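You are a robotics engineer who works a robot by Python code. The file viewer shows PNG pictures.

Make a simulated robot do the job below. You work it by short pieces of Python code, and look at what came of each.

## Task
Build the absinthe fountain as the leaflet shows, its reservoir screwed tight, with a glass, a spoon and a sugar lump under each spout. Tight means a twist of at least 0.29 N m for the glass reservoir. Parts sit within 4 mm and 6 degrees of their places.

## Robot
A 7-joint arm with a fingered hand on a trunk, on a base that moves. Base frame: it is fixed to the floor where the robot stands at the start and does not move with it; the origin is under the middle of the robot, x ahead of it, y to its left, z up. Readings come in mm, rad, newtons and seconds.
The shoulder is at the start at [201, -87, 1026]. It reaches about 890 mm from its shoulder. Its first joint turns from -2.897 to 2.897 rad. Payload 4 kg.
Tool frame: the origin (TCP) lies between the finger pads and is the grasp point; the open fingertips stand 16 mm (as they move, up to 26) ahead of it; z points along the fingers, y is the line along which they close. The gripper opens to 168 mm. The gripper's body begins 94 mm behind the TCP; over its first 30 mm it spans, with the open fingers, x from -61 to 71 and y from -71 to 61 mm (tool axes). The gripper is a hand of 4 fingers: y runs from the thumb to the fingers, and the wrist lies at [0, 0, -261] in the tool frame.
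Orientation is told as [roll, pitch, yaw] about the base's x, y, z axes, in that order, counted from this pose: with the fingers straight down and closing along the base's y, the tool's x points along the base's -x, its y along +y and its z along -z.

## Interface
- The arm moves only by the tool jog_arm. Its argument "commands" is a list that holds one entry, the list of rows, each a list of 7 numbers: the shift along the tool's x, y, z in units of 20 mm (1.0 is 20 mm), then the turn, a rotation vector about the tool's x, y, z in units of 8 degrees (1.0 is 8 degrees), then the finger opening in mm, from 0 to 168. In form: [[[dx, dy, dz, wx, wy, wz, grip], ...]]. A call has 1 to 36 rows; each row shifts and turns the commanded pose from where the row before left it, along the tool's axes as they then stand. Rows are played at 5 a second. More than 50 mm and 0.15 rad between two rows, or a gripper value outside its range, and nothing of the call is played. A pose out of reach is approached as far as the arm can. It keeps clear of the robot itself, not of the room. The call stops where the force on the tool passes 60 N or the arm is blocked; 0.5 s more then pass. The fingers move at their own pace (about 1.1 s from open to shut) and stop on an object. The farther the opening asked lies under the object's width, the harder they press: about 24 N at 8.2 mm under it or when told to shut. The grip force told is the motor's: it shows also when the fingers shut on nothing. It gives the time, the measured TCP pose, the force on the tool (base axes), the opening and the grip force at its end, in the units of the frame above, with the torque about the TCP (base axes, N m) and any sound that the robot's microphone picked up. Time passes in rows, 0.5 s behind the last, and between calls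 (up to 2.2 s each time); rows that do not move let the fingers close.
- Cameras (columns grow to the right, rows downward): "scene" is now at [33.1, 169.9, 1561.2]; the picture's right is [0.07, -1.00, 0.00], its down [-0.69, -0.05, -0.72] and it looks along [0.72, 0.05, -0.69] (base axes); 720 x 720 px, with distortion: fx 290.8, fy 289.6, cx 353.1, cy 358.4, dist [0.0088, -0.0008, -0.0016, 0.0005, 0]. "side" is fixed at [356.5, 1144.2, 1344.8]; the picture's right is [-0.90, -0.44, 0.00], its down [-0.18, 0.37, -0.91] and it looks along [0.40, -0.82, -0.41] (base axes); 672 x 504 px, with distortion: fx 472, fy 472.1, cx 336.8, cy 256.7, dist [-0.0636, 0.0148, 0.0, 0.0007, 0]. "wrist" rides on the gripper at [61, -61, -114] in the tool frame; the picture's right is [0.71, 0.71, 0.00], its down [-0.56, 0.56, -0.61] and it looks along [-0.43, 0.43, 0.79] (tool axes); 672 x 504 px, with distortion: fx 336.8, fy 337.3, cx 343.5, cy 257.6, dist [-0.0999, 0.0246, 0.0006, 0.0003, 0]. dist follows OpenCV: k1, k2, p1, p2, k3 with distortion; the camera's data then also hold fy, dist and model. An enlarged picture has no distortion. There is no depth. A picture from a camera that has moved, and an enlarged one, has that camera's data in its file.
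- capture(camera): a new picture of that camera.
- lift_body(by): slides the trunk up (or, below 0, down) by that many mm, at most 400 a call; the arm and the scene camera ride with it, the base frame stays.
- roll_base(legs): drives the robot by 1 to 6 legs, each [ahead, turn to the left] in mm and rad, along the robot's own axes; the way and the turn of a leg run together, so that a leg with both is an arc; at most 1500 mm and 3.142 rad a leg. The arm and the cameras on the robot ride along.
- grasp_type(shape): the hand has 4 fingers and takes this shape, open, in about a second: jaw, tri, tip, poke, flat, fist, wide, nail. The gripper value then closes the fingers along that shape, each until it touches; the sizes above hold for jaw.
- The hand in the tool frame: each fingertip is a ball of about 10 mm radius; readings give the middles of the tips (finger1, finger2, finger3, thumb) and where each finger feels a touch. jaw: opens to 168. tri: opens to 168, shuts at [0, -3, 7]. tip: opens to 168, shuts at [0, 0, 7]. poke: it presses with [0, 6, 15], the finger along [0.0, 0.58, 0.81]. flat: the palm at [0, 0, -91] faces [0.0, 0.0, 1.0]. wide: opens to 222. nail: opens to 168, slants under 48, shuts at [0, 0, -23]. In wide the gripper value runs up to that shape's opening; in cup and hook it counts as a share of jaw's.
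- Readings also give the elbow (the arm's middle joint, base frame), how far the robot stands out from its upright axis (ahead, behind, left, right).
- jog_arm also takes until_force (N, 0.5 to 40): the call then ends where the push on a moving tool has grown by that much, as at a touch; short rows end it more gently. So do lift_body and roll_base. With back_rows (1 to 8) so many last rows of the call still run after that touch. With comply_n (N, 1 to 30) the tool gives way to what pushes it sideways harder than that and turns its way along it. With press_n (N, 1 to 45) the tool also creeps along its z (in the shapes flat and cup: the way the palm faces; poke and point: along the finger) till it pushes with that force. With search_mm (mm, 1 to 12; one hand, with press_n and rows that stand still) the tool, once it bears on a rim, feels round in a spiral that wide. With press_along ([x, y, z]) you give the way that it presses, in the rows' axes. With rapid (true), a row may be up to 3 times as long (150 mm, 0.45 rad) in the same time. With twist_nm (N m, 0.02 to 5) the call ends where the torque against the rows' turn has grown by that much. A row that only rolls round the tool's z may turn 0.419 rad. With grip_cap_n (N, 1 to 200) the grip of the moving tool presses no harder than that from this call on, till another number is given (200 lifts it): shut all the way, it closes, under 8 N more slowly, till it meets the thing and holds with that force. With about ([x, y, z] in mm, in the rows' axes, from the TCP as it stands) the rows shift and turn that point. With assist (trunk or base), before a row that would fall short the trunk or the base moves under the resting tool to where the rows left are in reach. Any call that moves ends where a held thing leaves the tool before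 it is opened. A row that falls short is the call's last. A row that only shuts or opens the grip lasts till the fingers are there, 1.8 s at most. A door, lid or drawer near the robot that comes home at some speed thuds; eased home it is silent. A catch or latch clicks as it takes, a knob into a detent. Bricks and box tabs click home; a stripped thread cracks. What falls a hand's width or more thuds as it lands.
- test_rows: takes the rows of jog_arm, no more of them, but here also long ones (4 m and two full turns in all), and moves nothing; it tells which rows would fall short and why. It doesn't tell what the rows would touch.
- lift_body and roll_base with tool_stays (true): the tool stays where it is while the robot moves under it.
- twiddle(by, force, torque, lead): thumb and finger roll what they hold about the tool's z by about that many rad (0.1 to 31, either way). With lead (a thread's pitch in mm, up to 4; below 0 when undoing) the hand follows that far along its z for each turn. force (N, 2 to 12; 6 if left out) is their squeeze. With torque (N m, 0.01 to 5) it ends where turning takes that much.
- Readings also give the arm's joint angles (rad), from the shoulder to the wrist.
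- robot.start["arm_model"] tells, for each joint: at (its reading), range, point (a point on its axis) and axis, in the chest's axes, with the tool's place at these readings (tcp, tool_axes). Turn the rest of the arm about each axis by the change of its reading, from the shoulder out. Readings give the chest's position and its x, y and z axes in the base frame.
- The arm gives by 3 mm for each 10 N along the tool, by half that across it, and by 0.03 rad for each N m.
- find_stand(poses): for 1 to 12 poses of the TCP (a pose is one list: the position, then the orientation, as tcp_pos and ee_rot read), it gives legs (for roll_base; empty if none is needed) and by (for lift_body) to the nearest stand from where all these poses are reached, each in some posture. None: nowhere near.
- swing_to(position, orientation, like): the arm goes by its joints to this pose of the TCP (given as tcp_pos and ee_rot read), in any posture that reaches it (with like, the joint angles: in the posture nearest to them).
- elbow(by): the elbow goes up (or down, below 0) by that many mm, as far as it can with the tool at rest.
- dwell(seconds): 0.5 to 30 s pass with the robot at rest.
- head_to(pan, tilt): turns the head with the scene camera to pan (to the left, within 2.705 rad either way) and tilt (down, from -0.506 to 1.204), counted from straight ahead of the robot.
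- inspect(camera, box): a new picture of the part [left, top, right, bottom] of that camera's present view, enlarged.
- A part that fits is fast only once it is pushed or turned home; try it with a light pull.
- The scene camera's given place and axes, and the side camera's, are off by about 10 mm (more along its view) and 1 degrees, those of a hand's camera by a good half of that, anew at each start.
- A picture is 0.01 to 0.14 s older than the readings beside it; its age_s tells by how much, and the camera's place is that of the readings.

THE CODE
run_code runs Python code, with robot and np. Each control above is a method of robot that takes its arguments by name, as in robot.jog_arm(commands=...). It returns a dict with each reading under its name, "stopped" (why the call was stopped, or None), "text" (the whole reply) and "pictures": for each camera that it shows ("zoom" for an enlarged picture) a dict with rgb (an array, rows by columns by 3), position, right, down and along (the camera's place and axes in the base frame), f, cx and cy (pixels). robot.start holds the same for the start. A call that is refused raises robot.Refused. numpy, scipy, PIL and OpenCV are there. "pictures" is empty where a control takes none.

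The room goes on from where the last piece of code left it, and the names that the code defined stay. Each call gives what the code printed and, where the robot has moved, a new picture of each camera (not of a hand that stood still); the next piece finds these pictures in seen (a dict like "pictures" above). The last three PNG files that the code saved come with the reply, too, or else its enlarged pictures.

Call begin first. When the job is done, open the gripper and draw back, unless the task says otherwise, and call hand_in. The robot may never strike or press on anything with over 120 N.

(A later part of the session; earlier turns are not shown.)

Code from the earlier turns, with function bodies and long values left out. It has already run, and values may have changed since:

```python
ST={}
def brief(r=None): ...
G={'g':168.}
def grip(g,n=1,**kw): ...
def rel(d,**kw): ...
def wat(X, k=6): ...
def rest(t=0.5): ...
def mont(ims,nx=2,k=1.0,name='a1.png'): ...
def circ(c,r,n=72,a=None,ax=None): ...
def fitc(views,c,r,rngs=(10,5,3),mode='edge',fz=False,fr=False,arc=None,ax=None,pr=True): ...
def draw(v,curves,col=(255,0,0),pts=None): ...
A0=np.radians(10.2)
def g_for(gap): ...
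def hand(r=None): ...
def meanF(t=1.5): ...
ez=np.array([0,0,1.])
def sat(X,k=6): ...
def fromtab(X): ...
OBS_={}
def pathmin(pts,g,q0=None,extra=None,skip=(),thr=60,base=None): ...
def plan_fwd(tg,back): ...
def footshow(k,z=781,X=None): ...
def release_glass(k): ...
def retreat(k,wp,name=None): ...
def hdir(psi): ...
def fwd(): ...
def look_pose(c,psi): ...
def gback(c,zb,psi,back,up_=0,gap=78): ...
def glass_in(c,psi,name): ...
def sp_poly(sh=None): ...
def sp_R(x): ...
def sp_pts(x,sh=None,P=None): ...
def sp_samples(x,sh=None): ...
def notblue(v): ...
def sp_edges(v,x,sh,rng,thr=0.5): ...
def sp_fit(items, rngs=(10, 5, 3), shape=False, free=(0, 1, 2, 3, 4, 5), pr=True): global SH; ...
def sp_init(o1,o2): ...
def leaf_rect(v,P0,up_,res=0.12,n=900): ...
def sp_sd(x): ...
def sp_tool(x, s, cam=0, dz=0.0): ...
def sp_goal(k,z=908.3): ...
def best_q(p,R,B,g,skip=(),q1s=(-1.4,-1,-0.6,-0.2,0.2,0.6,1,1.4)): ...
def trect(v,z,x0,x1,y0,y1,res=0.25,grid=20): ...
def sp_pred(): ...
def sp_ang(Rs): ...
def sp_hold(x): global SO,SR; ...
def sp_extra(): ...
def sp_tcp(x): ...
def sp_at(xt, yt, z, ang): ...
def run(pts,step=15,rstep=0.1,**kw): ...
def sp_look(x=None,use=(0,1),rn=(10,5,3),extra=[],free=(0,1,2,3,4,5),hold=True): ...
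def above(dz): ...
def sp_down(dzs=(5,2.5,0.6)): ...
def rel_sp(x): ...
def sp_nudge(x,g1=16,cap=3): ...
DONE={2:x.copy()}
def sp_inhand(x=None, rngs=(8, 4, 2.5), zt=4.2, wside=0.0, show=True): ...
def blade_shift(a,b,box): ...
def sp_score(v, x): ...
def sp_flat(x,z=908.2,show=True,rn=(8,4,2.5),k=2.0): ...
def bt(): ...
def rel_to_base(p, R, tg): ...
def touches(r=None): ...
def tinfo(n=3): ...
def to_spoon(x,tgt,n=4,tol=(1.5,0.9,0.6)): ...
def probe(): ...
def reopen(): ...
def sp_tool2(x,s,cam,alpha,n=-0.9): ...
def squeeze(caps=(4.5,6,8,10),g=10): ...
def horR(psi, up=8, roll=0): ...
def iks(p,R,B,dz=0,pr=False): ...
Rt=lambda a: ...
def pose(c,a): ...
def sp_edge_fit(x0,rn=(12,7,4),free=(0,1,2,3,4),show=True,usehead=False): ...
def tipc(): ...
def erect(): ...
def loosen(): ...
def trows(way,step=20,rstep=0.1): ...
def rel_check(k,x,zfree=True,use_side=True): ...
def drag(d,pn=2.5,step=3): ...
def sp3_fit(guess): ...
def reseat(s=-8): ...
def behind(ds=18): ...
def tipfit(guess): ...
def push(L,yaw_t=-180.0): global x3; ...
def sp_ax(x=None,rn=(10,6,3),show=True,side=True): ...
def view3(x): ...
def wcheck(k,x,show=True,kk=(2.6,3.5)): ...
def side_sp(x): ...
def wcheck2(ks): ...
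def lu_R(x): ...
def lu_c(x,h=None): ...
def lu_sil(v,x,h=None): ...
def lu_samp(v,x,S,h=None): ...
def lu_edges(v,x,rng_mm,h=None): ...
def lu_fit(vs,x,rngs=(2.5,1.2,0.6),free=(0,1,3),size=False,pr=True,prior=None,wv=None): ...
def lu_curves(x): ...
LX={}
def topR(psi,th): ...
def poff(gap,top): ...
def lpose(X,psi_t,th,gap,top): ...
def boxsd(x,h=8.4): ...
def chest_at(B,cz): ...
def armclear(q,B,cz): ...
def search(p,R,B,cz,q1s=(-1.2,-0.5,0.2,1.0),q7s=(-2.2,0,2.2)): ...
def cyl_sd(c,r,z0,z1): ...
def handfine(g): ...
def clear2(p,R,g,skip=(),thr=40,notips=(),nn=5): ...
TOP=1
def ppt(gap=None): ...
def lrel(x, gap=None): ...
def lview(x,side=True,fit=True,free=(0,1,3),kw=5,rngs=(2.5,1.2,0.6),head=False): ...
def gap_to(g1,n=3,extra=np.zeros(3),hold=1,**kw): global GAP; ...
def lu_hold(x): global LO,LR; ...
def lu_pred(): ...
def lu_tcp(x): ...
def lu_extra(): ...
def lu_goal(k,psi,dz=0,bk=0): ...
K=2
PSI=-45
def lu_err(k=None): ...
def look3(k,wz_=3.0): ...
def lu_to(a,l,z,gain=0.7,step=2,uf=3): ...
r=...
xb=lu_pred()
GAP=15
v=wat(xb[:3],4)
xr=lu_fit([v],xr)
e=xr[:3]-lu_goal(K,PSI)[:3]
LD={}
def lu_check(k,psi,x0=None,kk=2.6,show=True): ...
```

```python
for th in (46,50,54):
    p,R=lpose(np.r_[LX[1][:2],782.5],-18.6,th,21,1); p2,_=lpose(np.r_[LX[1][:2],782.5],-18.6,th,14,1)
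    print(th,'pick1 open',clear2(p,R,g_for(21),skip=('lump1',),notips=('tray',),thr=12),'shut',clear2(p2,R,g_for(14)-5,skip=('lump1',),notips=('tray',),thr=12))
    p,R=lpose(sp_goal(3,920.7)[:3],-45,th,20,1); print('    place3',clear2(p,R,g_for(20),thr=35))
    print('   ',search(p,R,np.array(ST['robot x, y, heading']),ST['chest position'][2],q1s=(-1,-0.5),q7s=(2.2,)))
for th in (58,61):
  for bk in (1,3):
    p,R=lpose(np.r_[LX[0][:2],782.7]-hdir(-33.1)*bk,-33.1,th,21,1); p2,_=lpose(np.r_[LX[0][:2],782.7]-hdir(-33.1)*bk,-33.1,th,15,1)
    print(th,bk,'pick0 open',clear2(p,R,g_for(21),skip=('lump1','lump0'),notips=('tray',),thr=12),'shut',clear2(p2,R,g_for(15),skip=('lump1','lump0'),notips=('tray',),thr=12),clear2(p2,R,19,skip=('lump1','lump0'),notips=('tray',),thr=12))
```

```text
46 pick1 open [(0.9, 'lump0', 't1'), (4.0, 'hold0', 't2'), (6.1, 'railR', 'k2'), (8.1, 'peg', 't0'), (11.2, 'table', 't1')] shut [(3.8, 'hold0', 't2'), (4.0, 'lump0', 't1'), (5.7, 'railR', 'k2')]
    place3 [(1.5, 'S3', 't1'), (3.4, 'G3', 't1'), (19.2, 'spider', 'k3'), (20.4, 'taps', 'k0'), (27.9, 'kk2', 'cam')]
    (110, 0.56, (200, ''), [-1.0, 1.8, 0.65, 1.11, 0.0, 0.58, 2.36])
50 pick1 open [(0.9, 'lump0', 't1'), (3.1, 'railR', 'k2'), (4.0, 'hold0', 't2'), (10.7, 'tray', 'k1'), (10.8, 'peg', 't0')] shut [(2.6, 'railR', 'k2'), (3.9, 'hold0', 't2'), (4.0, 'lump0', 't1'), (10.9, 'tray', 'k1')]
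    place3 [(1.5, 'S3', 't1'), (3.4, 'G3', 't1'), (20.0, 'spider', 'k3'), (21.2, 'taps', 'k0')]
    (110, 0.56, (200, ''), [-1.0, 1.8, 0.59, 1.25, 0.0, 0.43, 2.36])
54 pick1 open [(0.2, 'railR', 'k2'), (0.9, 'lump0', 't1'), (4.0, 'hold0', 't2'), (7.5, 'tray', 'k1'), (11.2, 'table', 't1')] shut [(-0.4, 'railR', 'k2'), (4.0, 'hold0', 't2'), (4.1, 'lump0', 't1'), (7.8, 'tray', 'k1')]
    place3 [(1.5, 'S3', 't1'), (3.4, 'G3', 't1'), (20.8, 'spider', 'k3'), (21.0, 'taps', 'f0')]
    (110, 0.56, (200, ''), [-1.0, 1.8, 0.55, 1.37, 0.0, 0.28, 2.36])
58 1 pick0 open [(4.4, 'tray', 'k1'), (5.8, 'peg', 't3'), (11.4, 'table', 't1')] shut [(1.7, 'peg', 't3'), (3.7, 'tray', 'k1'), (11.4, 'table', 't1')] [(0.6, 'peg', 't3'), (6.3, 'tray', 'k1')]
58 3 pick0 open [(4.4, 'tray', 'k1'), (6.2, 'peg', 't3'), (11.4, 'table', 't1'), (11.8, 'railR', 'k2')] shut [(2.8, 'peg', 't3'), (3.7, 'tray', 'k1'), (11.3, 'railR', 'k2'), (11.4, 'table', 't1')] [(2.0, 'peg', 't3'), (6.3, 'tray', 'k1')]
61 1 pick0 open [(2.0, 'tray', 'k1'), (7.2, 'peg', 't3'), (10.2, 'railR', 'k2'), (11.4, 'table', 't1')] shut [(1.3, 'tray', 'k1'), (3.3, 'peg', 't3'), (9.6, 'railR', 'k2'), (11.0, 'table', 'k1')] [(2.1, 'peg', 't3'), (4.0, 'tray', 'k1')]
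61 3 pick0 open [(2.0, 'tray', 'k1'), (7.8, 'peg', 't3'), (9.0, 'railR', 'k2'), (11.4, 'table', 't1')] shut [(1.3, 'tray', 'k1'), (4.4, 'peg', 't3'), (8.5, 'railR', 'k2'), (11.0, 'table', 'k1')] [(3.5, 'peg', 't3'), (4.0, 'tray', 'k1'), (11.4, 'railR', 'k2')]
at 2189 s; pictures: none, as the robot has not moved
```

```python
TH=48; I=1; PP=-18.6
rel(-hdir(PSI)*50,step=12,check=False)
gap_to(22,3,grip_cap_n=4)
pk,Rk_=lpose(np.r_[LX[I][:2],782.7]-hdir(PP)*1.5,PP,TH,GAP,TOP)
w=[(ST['p'],ST['R']),(pk+ez*110-hdir(PP)*25,Rk_),(pk+ez*24,Rk_)]
print(pathmin(w,G['g'],thr=45))
run(w[1:],step=14,rstep=0.07); rest(0.5); brief()
xl=lview(LX[I])
```

```text
([(12.3, 'lump1', 't2'), (12.8, 'lump0', 't1'), (14.7, 'hold0', 't2'), (25.7, 'tray', 't1'), (27.4, 'railR', 'k2'), (29.8, 'peg', 't0'), (33.3, 'hold1', 't2'), (35.4, 'table', 't1'), (38.0, 'G3', 'k1')], np.float64(0.0), array([-0.52,  0.92,  0.6 ,  1.62, -0.04,  0.08,  2.32]))
t 2197.1 tcp [805.6 524.9 827.7] rot [-0.668, 0.559, 2.009] F [-0.1 -0.7 -0.4] M [0.0, -0.02, -0.03] w 40.2 gf 0.0 q [-0.56, 0.96, 0.63, 1.59, -0.04, 0.08, 2.31] 
lump tab [ 83.9  269.97 778.3 ] ang [-19.7   0.    0. ] h 8.45 n [54] med 0.50
pinch-lump [ 1.46 -1.78 29.52  0.69]
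at 2197 s; pictures: scene, wrist, side, m.png
```

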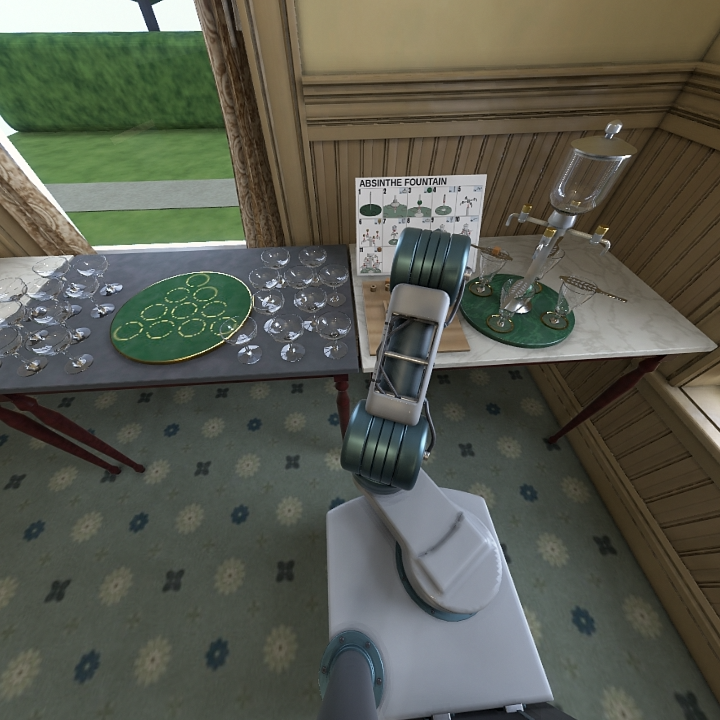

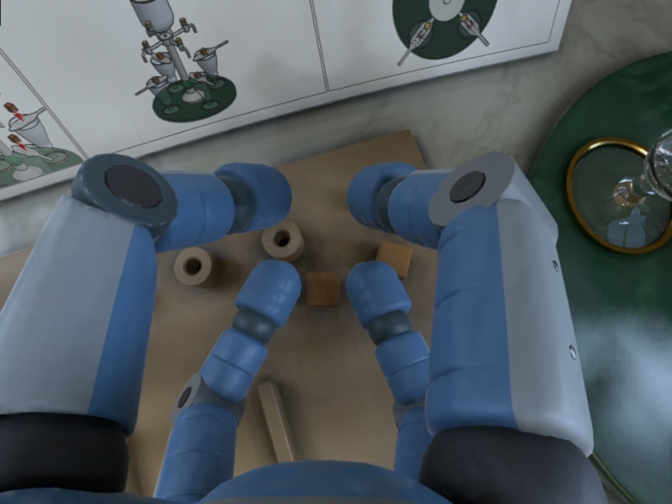

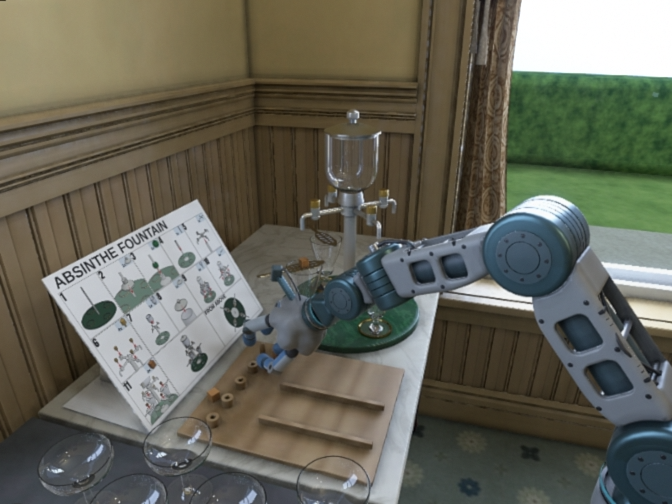

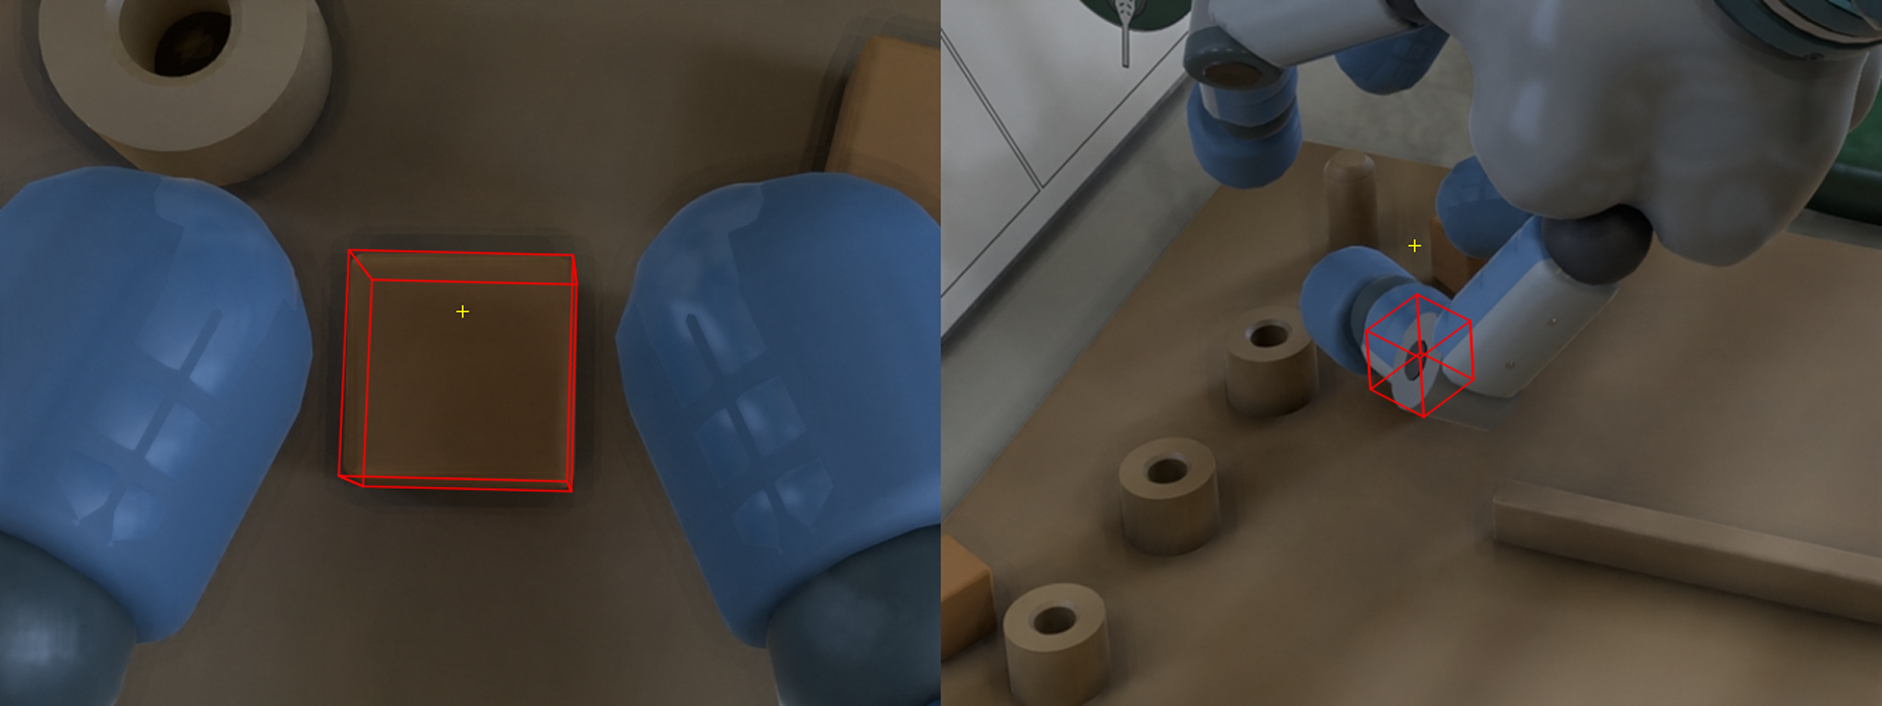

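```python
def p_to(x,a,l,z,gain=0.7,step=2,uf=3):
    e=lrel(x); d=np.array([a,l,z])-e[:3]; d=np.where(np.abs(d)>4,d,d*gain)
    A_=ST['R'][:,2].copy(); A_[2]=0; A_/=np.linalg.norm(A_)
    r=rel(A_*d[0]+np.cross(ez,A_)*d[1]+ez*d[2],step=step,check=False,until_force=uf); rest(0.5); print(lrel(x),ST['force'],[t is not None for t in touches()]); return r
p_to(xl,-1.5,0,21,gain=1.0,step=3)
xl=lu_fit([wat(xl[:3],5)],xl)
p_to(xl,-1.5,0,7)
xl=lu_fit([wat(xl[:3],5)],xl)
p_to(xl,-1.5,0,4.3,step=1)
xl=lview(xl)
```

```text
[-1.56  0.08 16.62  0.69] [0.7, 0.4, -0.3] [False, False, False, False]
lump tab [ 83.38 269.44 778.3 ] ang [-18.5   0.    0. ] h 8.45 n [54] med 0.26
[-1.59  1.    8.92 -0.46] [0.4, 0.7, -0.2] [False, False, False, False]
lump tab [ 83.81 268.84 778.3 ] ang [-19.   0.   0.] h 8.45 n [53] med 0.29
[-1.89  0.76  5.62 -0.03] [-0.1, 0.3, 1.0] [False, False, False, False]
lump tab [ 84.19 269.46 778.3 ] ang [-18.3   0.    0. ] h 8.45 n [54] med 0.47
pinch-lump [-2.05  0.05  5.62 -0.68]
at 2203 s; pictures: scene, wrist, side, m.png
```

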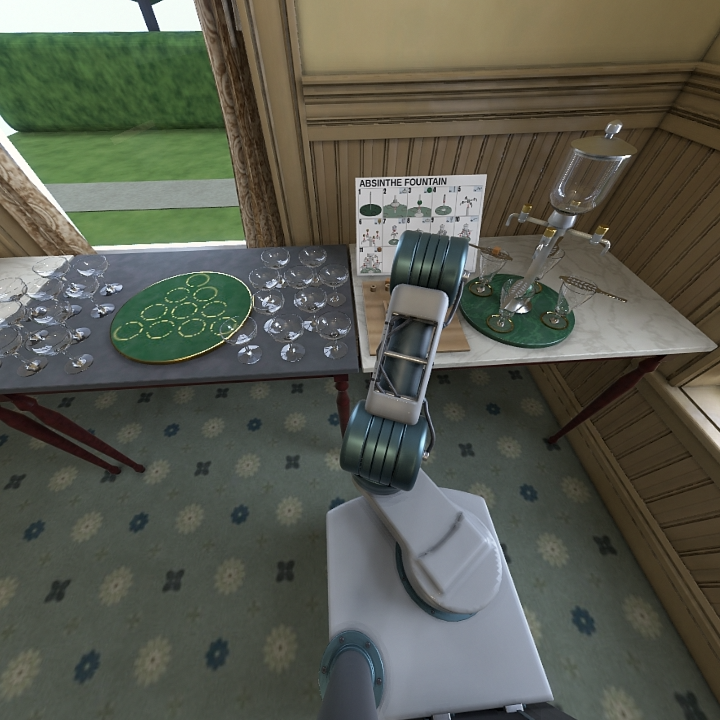

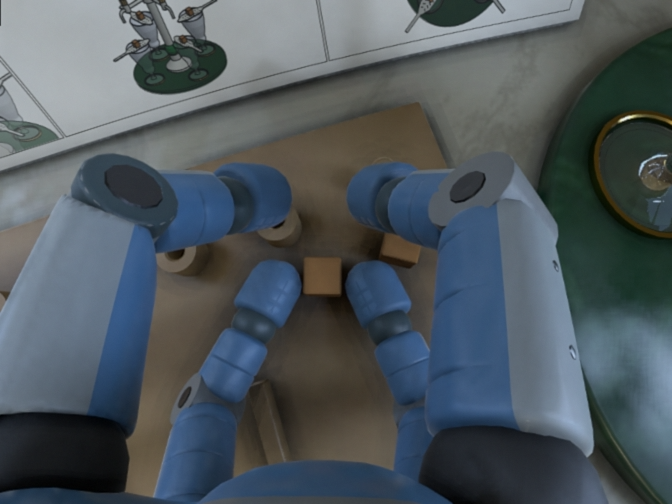

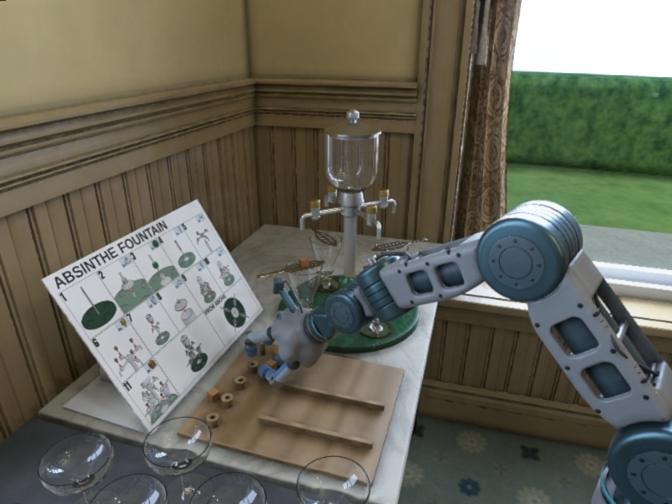

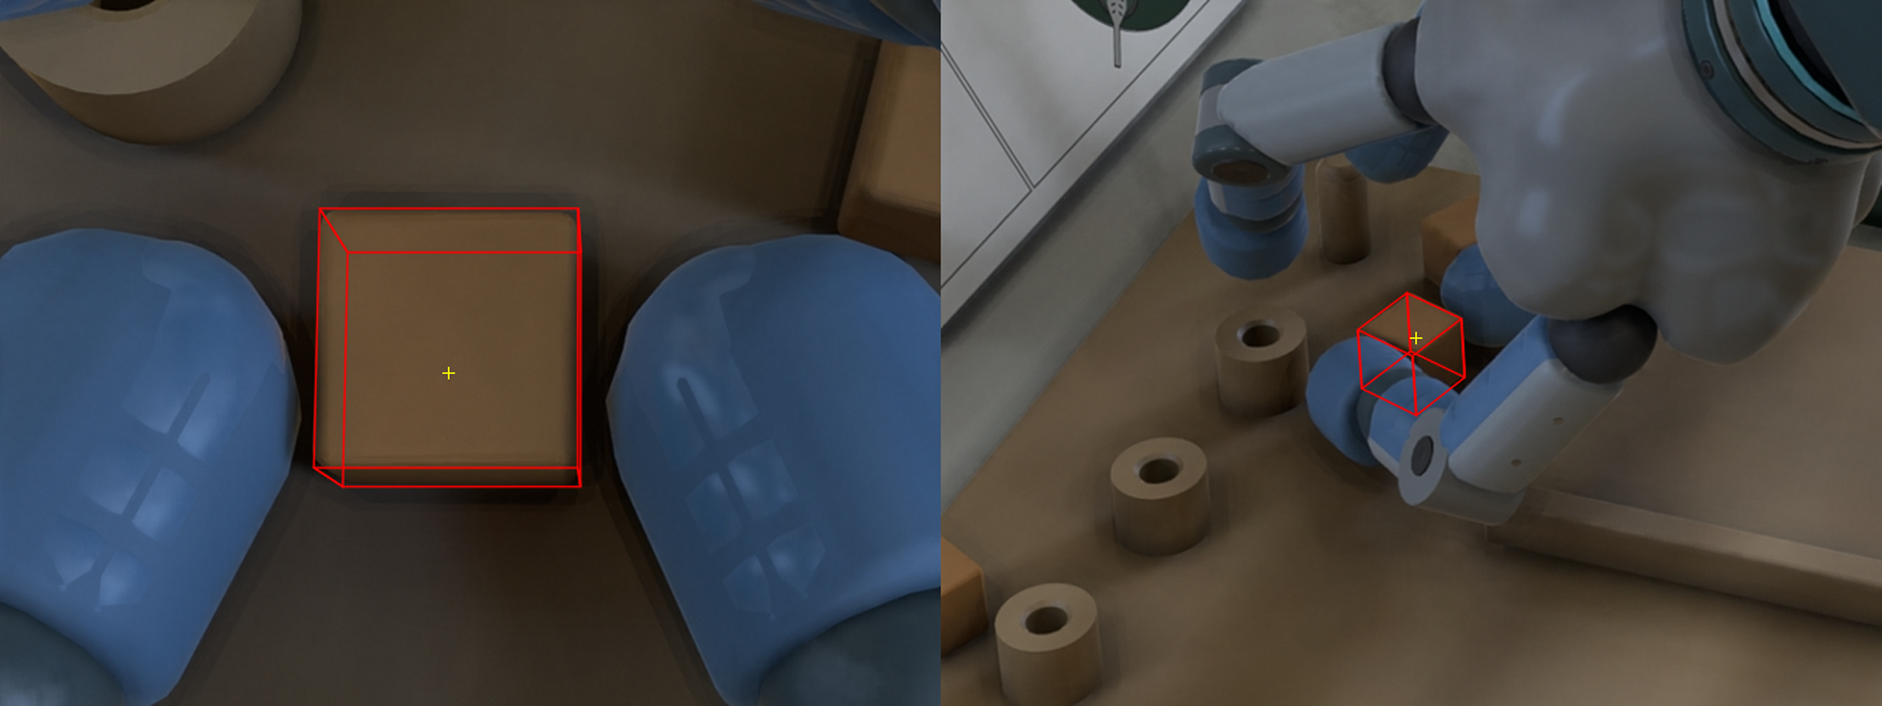

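```python
def lu_grab(xl,extra=np.zeros(3)):
    global GAP
    gap_to(18,2,extra=extra,grip_cap_n=4,hold=1); gap_to(14.5,2,hold=2); hand(); GAP=15
    xl=lu_fit([wat(xl[:3],5)],xl); print('at touch',lrel(xl))
    grip(g_for(14)-4,5,grip_cap_n=4); hand()
    y=xl.copy(); y[2]+=1.0; y=lu_fit([wat(y[:3],5)],y,rngs=(2,1,0.5)); lu_hold(y); return y
def lu_show():
    x=lu_pred(); v=wat(x[:3],5); vs=sat(x[:3],6)
    x2=lu_fit([v],x,free=(0,1,3),rngs=(1.5,0.8,0.5),pr=False); print('moved',x2[:3]-x[:3],np.degrees(x2[3:]-x[3:]))
    mont([draw(v,lu_curves(x)),draw(vs,lu_curves(x))],2,1.3,'m.png'); return x2
y=lu_grab(xl,extra=-ez*1.0+hdir(PP)*0.8)
rel(ez*30-hdir(PP)*3,step=4,check=False); rest(0.6); hand()
x2=lu_show()
```

```text
w 34.2 gf 4.2 tips [[21.0, 0.2, 5.2], [-0.5, 23.7, 4.4], [-22.8, -1.1, 4.5], [0.0, -23.8, 5.4]] touch ['touch: [-, [-6.3, 17.4, 4.8], [-16.8, 6.0, 5.3], -]']
lump tab [ 82.78 268.04 778.3 ] ang [-18.8   0.    0. ] h 8.45 n [25] med 0.38
at touch [-0.55  0.5   3.73 -0.23]
w 34.2 gf 4.0 tips [[21.0, 0.2, 5.2], [-0.5, 23.7, 4.4], [-22.8, -1.1, 4.5], [0.0, -23.8, 5.4]] touch ['touch: [-, [-6.7, 18.2, 4.5], [-16.9, 6.2, 5.3], -]']
lump tab [ 82.57 268.09 779.3 ] ang [-18.4   0.    0. ] h 8.45 n [32] med 0.24
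w 34.2 gf 4.1 tips [[21.0, 0.2, 5.2], [0.5, 24.4, 5.6], [-22.8, -1.1, 4.5], [0.0, -23.8, 5.4]] touch ['touch: [-, [-6.0, 18.0, 5.4], [-18.1, 6.1, 4.5], -]']
moved [-0.32  1.12  0.  ] [1.16 0.   0.  ]
at 2220 s; pictures: scene, wrist, side, m.png
```

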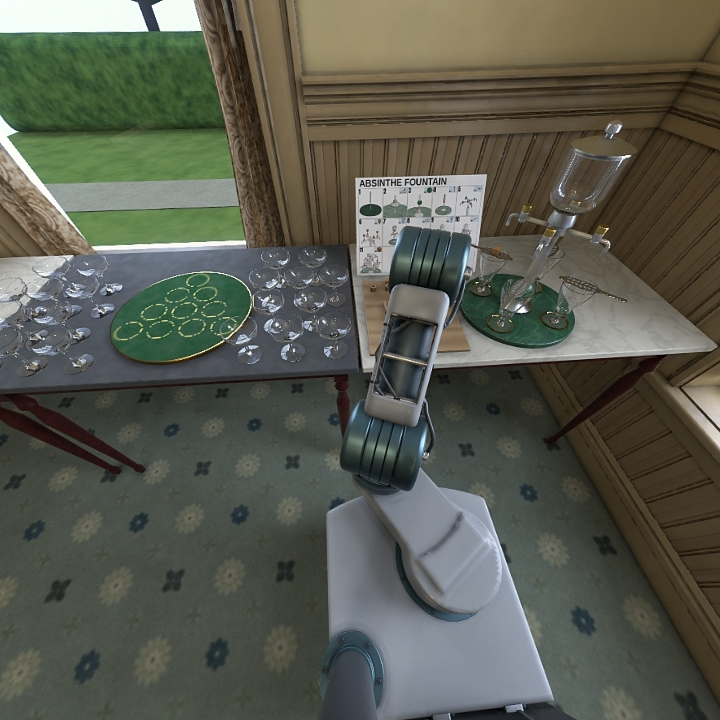

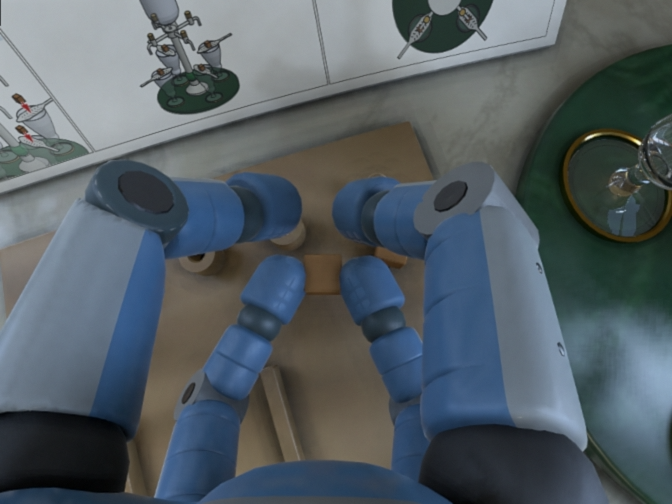

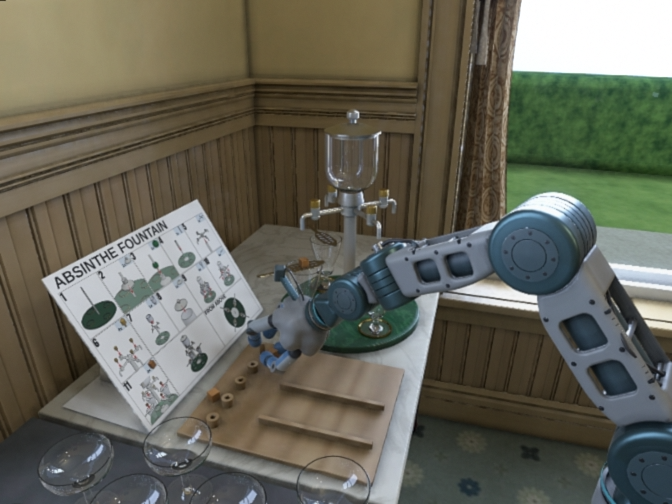

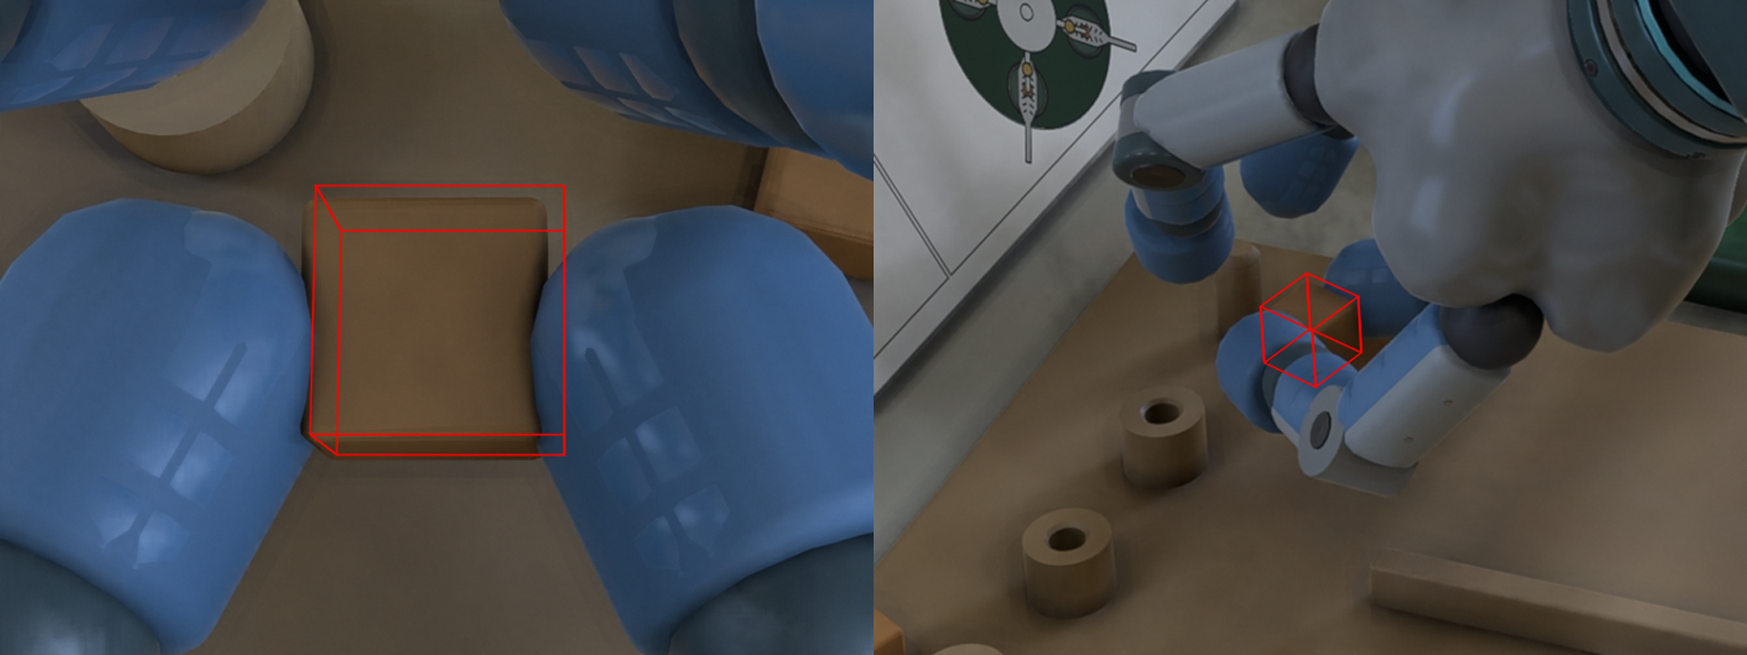

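```python
x2[2]-=0.5; lu_hold(x2); OBS_.pop('lump1')
K=3; PSI=-45
p2,R2=lu_tcp(lu_goal(K,PSI,18,70)); p3,R3=lu_tcp(lu_goal(K,PSI,7,45)); p4,R4=lu_tcp(lu_goal(K,PSI,3,0))
pm,Rm=lpose(fromtab([-70,235,945]),-35,TH,15,TOP)
w=[(ST['p'],ST['R']),(ST['p']+ez*125-hdir(PP)*30,ST['R']),(pm,Rm),(p2,R2),(p3,R3)]
print(pathmin(w,28,extra=lu_extra(),thr=50)); print(clear2(p4,R4,29,thr=30)); trows(w+[(p4,R4)])
run(w[1:],step=13,rstep=0.06); rest(0.6); brief(); hand(); print(lu_err())
x=lu_pred(); Gk=sp_goal(K)
v=wat(Gk[:3]-hdir(PSI)*15,2.3); vs=sat(Gk[:3]+ez*30-hdir(PSI)*20,6)
mont([draw(v,lu_curves(x)+[sp_pts(Gk)]),draw(vs,lu_curves(x)+[sp_pts(Gk)])],2,1.4,'m.png')
```

```text
([(6.0, 'S3', 'held'), (7.9, 'G3', 'held'), (18.9, 'lump0', 't1'), (20.7, 'hold0', 't2'), (28.7, 'tray', 'held'), (29.2, 'taps', 'f3'), (30.3, 'railR', 'k2'), (31.0, 'spider', 'f3'), (33.4, 'peg', 't0'), (38.4, 'table', 'held'), (40.8, 'hold1', 't2')], np.float64(0.0), array([-0.54,  1.31,  0.13,  1.89,  0.05,  0.28,  2.38]))
[(3.5, 'S3', 't2'), (5.4, 'G3', 't2'), (18.2, 'spider', 'k3'), (19.4, 'taps', 'k3')]
26
every row is in reach
fingertips at the last pose, as now bent (base frame): [[674.0, 289.0, 948.0], [656.0, 300.0, 924.0], [676.0, 326.0, 925.0], [693.0, 314.0, 949.0]]
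t 2232.4 tcp [635.8 333.1 942.9] rot [-0.668, 0.565, 1.521] F [0.5 0.7 0.3] M [0.01, -0.02, 0.02] w 34.2 gf 3.7 q [-0.54, 1.31, 0.14, 1.88, 0.05, 0.28, 2.38] 
w 34.2 gf 3.7 tips [[21.0, 0.2, 5.2], [0.5, 24.4, 5.6], [-22.8, -1.1, 4.5], [0.0, -23.8, 5.4]] touch ['touch: [-, [-6.5, 18.1, 5.0], [-17.6, 6.2, 4.9], -]']
[-43.   -0.9   5.8  -0.2   0.2  -0.3]
at 2233 s; pictures: scene, wrist, side, m.png
```

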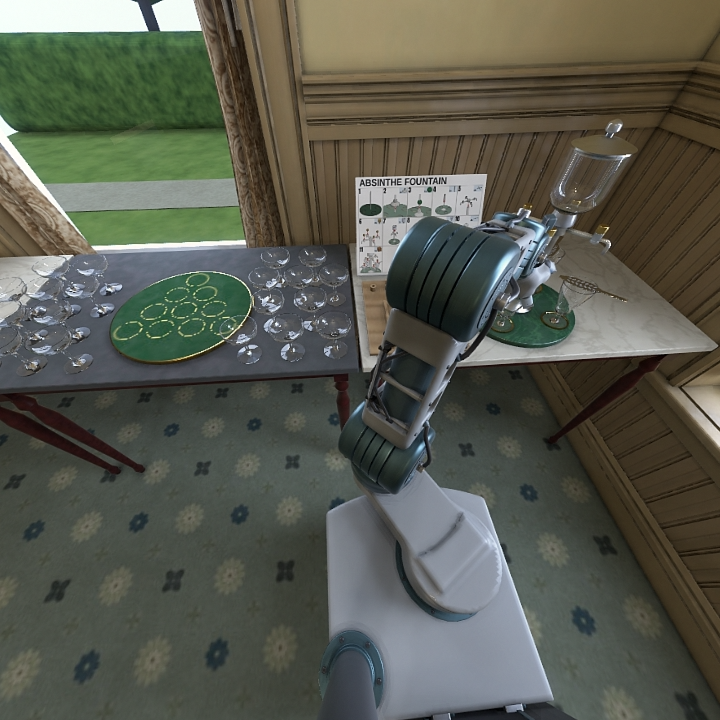

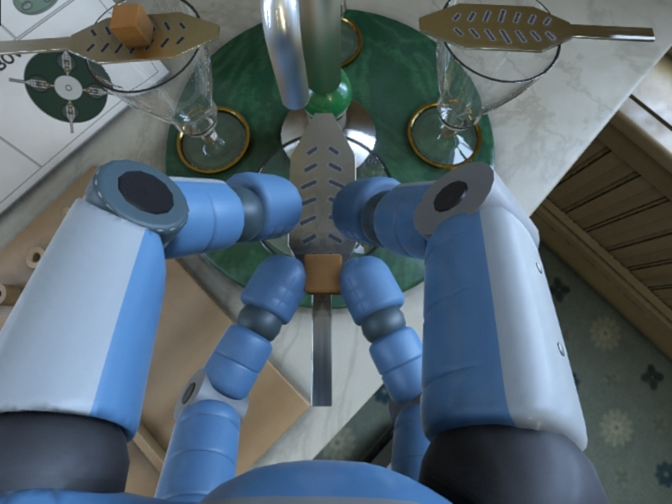

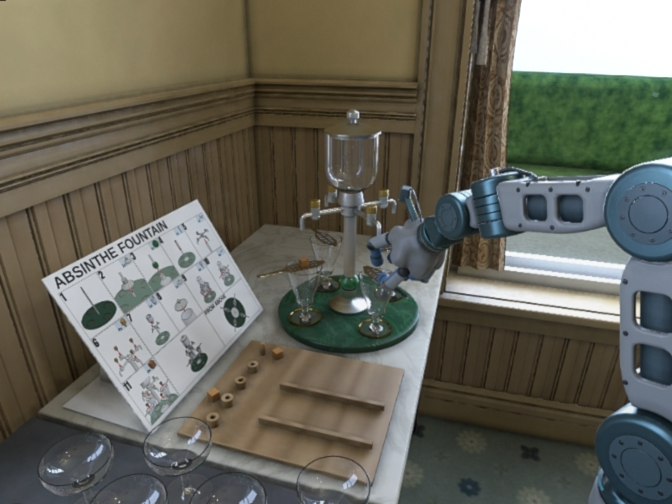

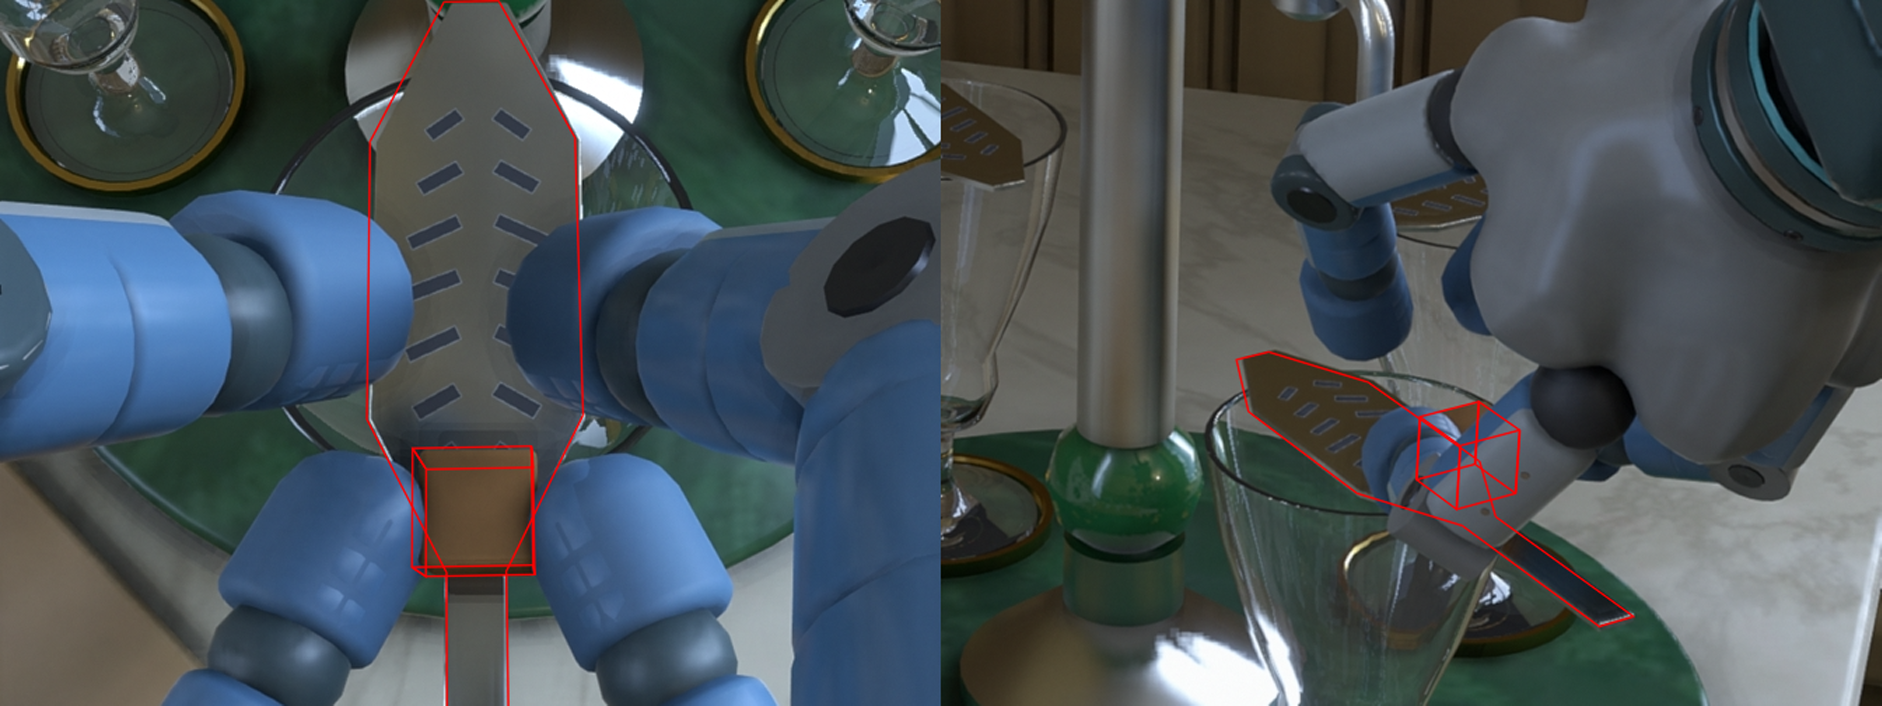

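```python
xs=sp_fit([([v],np.r_[Gk[:2],908.2,Gk[3:]])],(10,5,2.5),free=(0,1,3),pr=False)[0]; print('spoon',(sp_R(Gk).T@(xs[:3]-Gk[:3])).round(1),np.degrees(xs[3]-Gk[3]))
r=lu_to(-1.5,0,4.0,step=3)
x=lu_pred(); x2=lu_fit([wat(x[:3],5)],x,rngs=(1.5,0.8,0.5),pr=False); x2[:3]=0.5*(x2[:3]+x[:3]); lu_hold(x2); print(lu_err())
r=lu_to(-1.5,0,1.8,step=1,gain=0.8)
if lu_err()[2]>1.3 and not r['stopped']: r=lu_to(-1.5,0,0.7,gain=0.8,step=1)
grip(G['g'],3,grip_cap_n=1.5); hand()
x=lu_pred(); x[2]=max(x[2],916.55); x2=lu_fit([wat(x[:3],5)],x,rngs=(3,1.5,0.6),pr=False); lu_hold(x2); print(lu_err())
_=look3(K)
```

```text
spoon [ 0.2  0.6 -0.1] -0.9166507082150058
[-1.4  0.4  5.8 -0.2  0.2 -0.3] F [-0.1 -0.2 -0.2] [False, True, True, False]
[-1.5 -0.1  5.8 -1.2  0.2 -0.3]
[-1.3 -0.9  1.1 -1.2  0.2 -0.3] F [-0.8 -0.2  0.7] [False, True, True, False]
w 34.1 gf 1.7 tips [[24.4, -0.3, 5.6], [0.1, 25.6, 6.4], [-24.8, 0.7, 4.4], [-0.1, -24.9, 6.1]] touch ['touch: [-, [-6.6, 17.2, 5.1], [-17.4, 5.9, 5.0], -]']
[-1.5 -1.4  1.1  0.3  0.2 -0.3]
at 2244 s; pictures: scene, wrist, side, m.png
```

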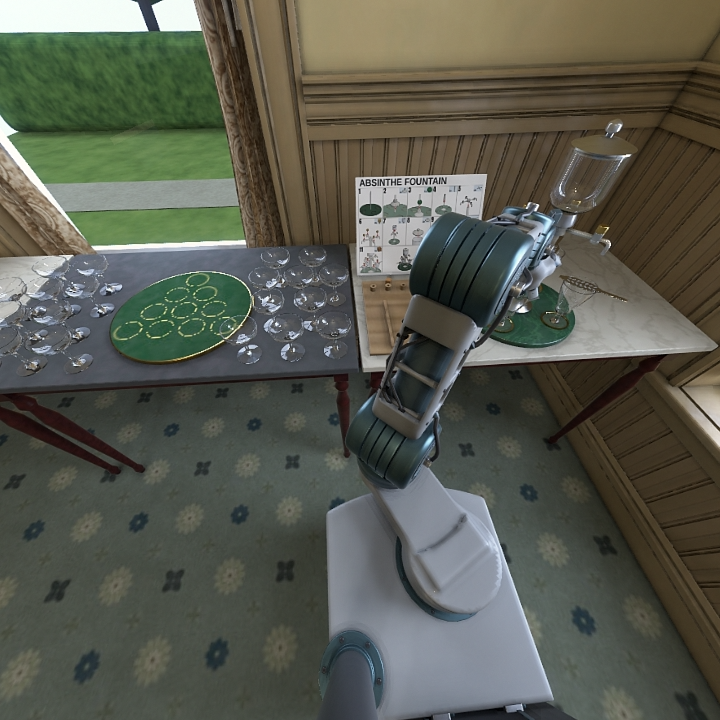

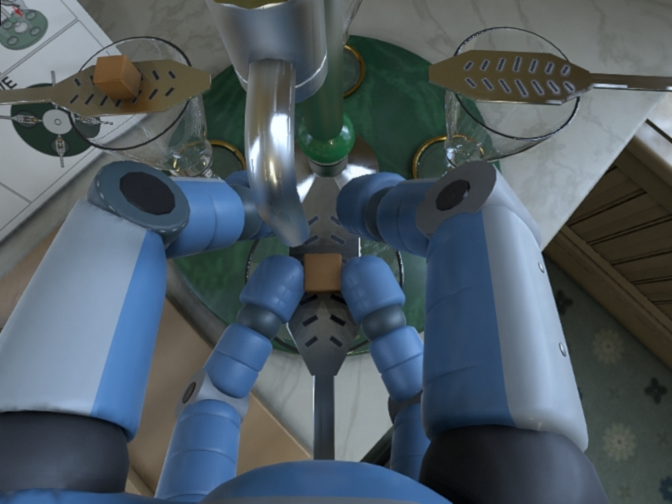

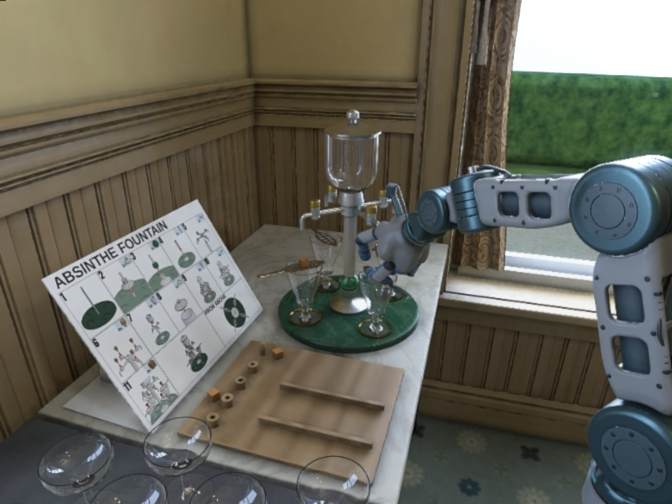

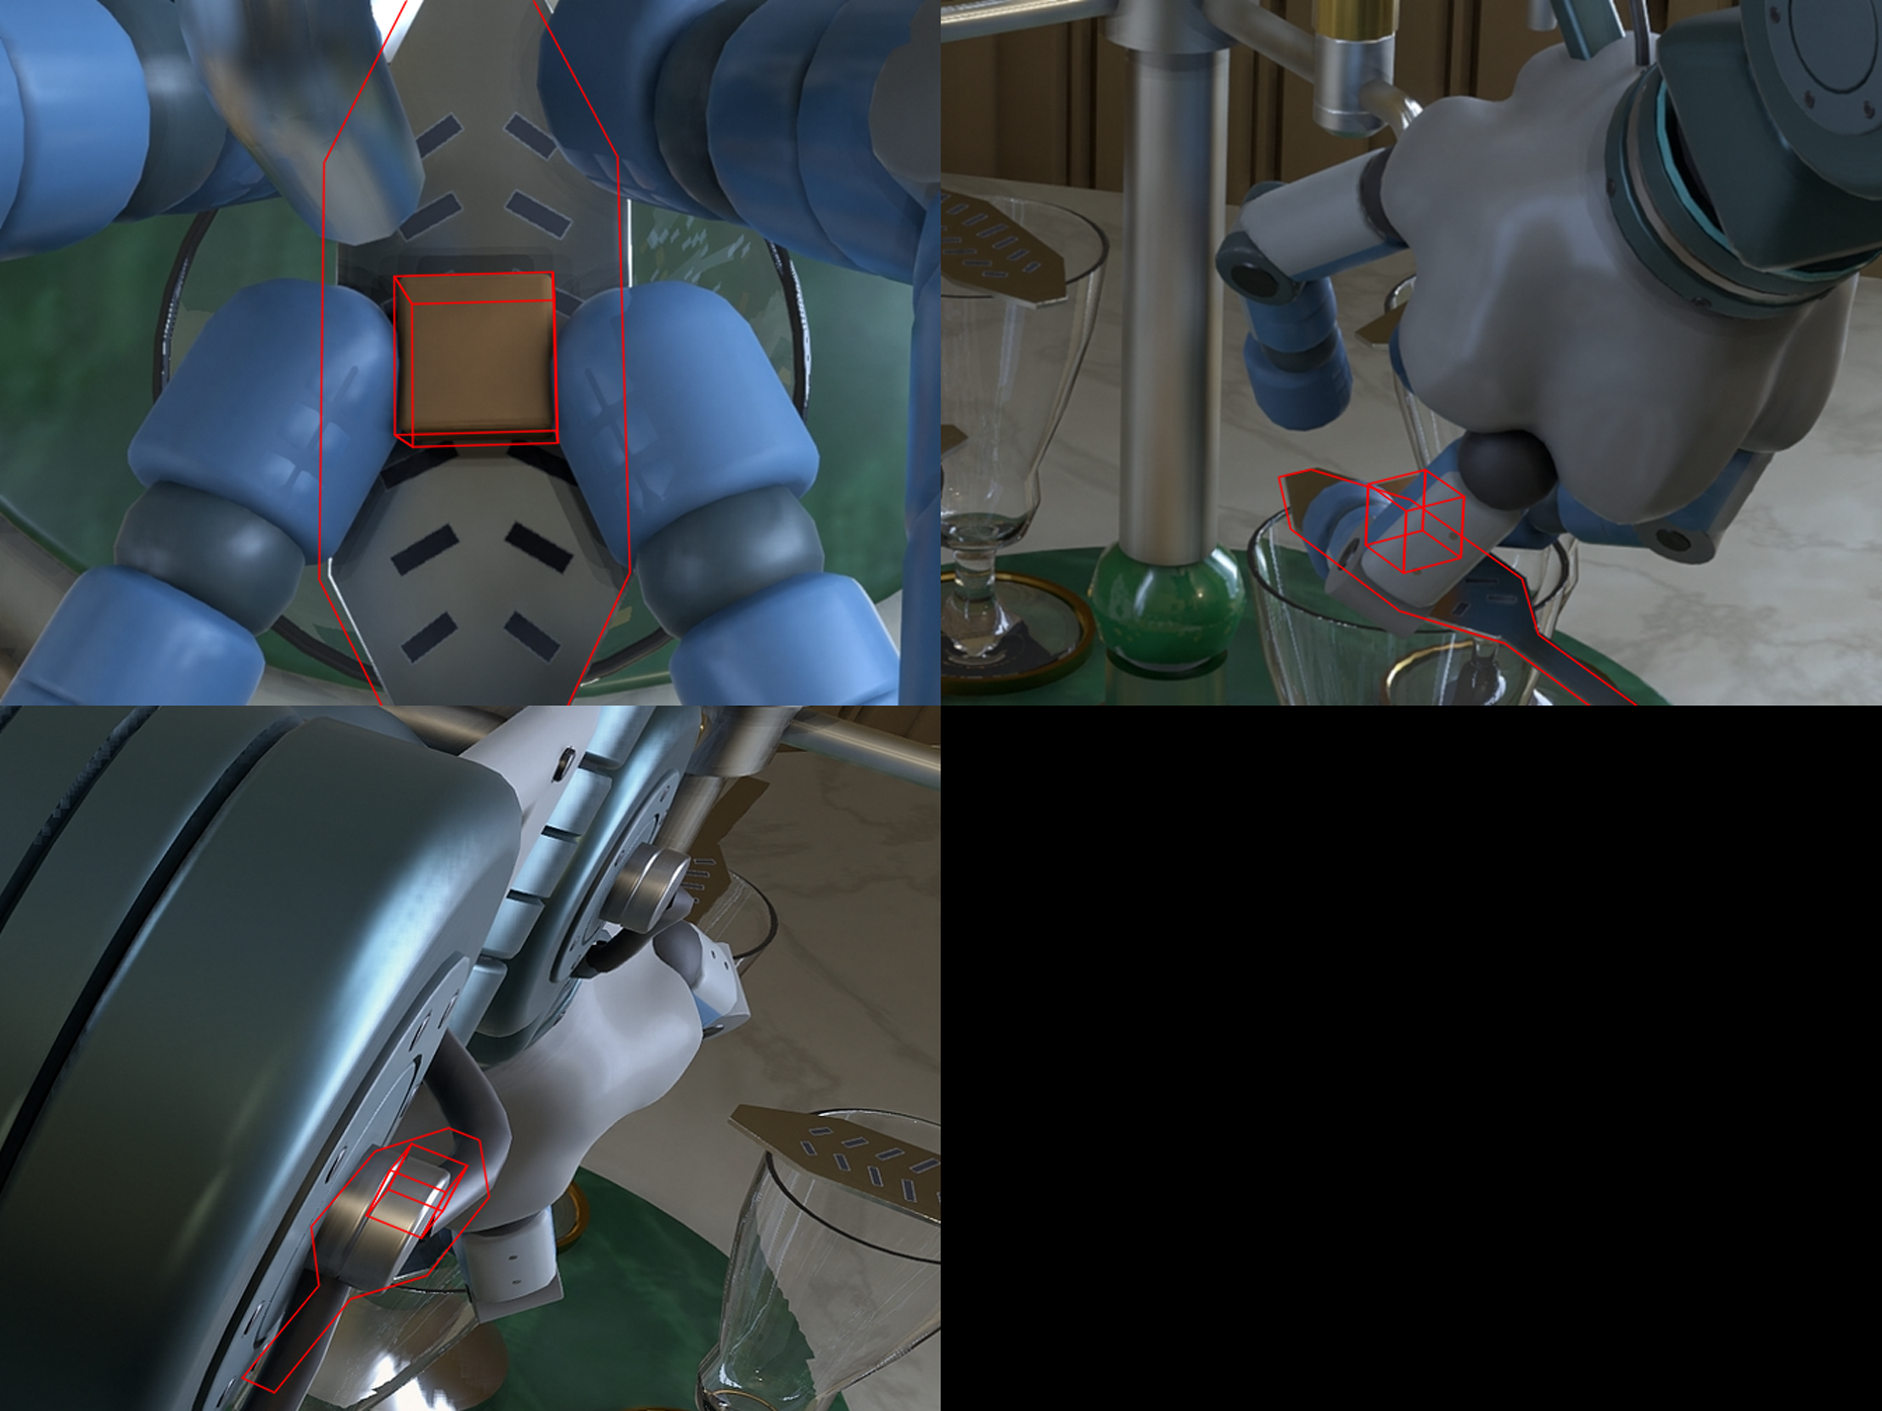

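```python
def lu_release():
    global GAP
    xb=lu_pred()
    GAP=15; G['g']=g_for(15); gap_to(18,2,hold=2); hand(); gap_to(21,2,hold=2); hand(); print(ppt()[2],ST['force'])
    v=wat(xb[:3],4); xr=xb.copy(); xr[2]=916.55; xr[4:]=0; xr=lu_fit([v],xr); e=xr[:3]-lu_goal(K,PSI)[:3]; print('rest',e@hdir(PSI),e@hdir(PSI+90),np.degrees(xr[3]-A0)-PSI,'pinch-lump',lrel(xr))
    mont([draw(v,lu_curves(xr)+[sp_pts(sp_goal(K))])],1,1.4,'m.png'); return xr
rel(-ez*0.5,step=1,check=False)
xr=lu_release()
```

```text
w 33.5 gf 0.1 tips [[26.3, -0.1, 6.9], [0.5, 26.1, 7.3], [-26.0, 0.0, 5.6], [0.3, -26.0, 5.9]] touch []
w 37.5 gf 0.2 tips [[27.7, 0.2, 7.4], [-0.3, 28.1, 6.9], [-27.8, 0.1, 6.1], [0.2, -27.3, 7.0]] touch []
921.2630523268149 [-0.1, 0.3, 0.2]
lump tab [-82.06  80.84 916.55] ang [-45.6   0.    0. ] h 8.45 n [40] med 0.26
rest -0.19059136232067606 -0.8595941333162862 -0.6441211165441985 pinch-lump [-2.33  0.58  4.71 -1.57]
at 2249 s; pictures: scene, wrist, side, m.png
```

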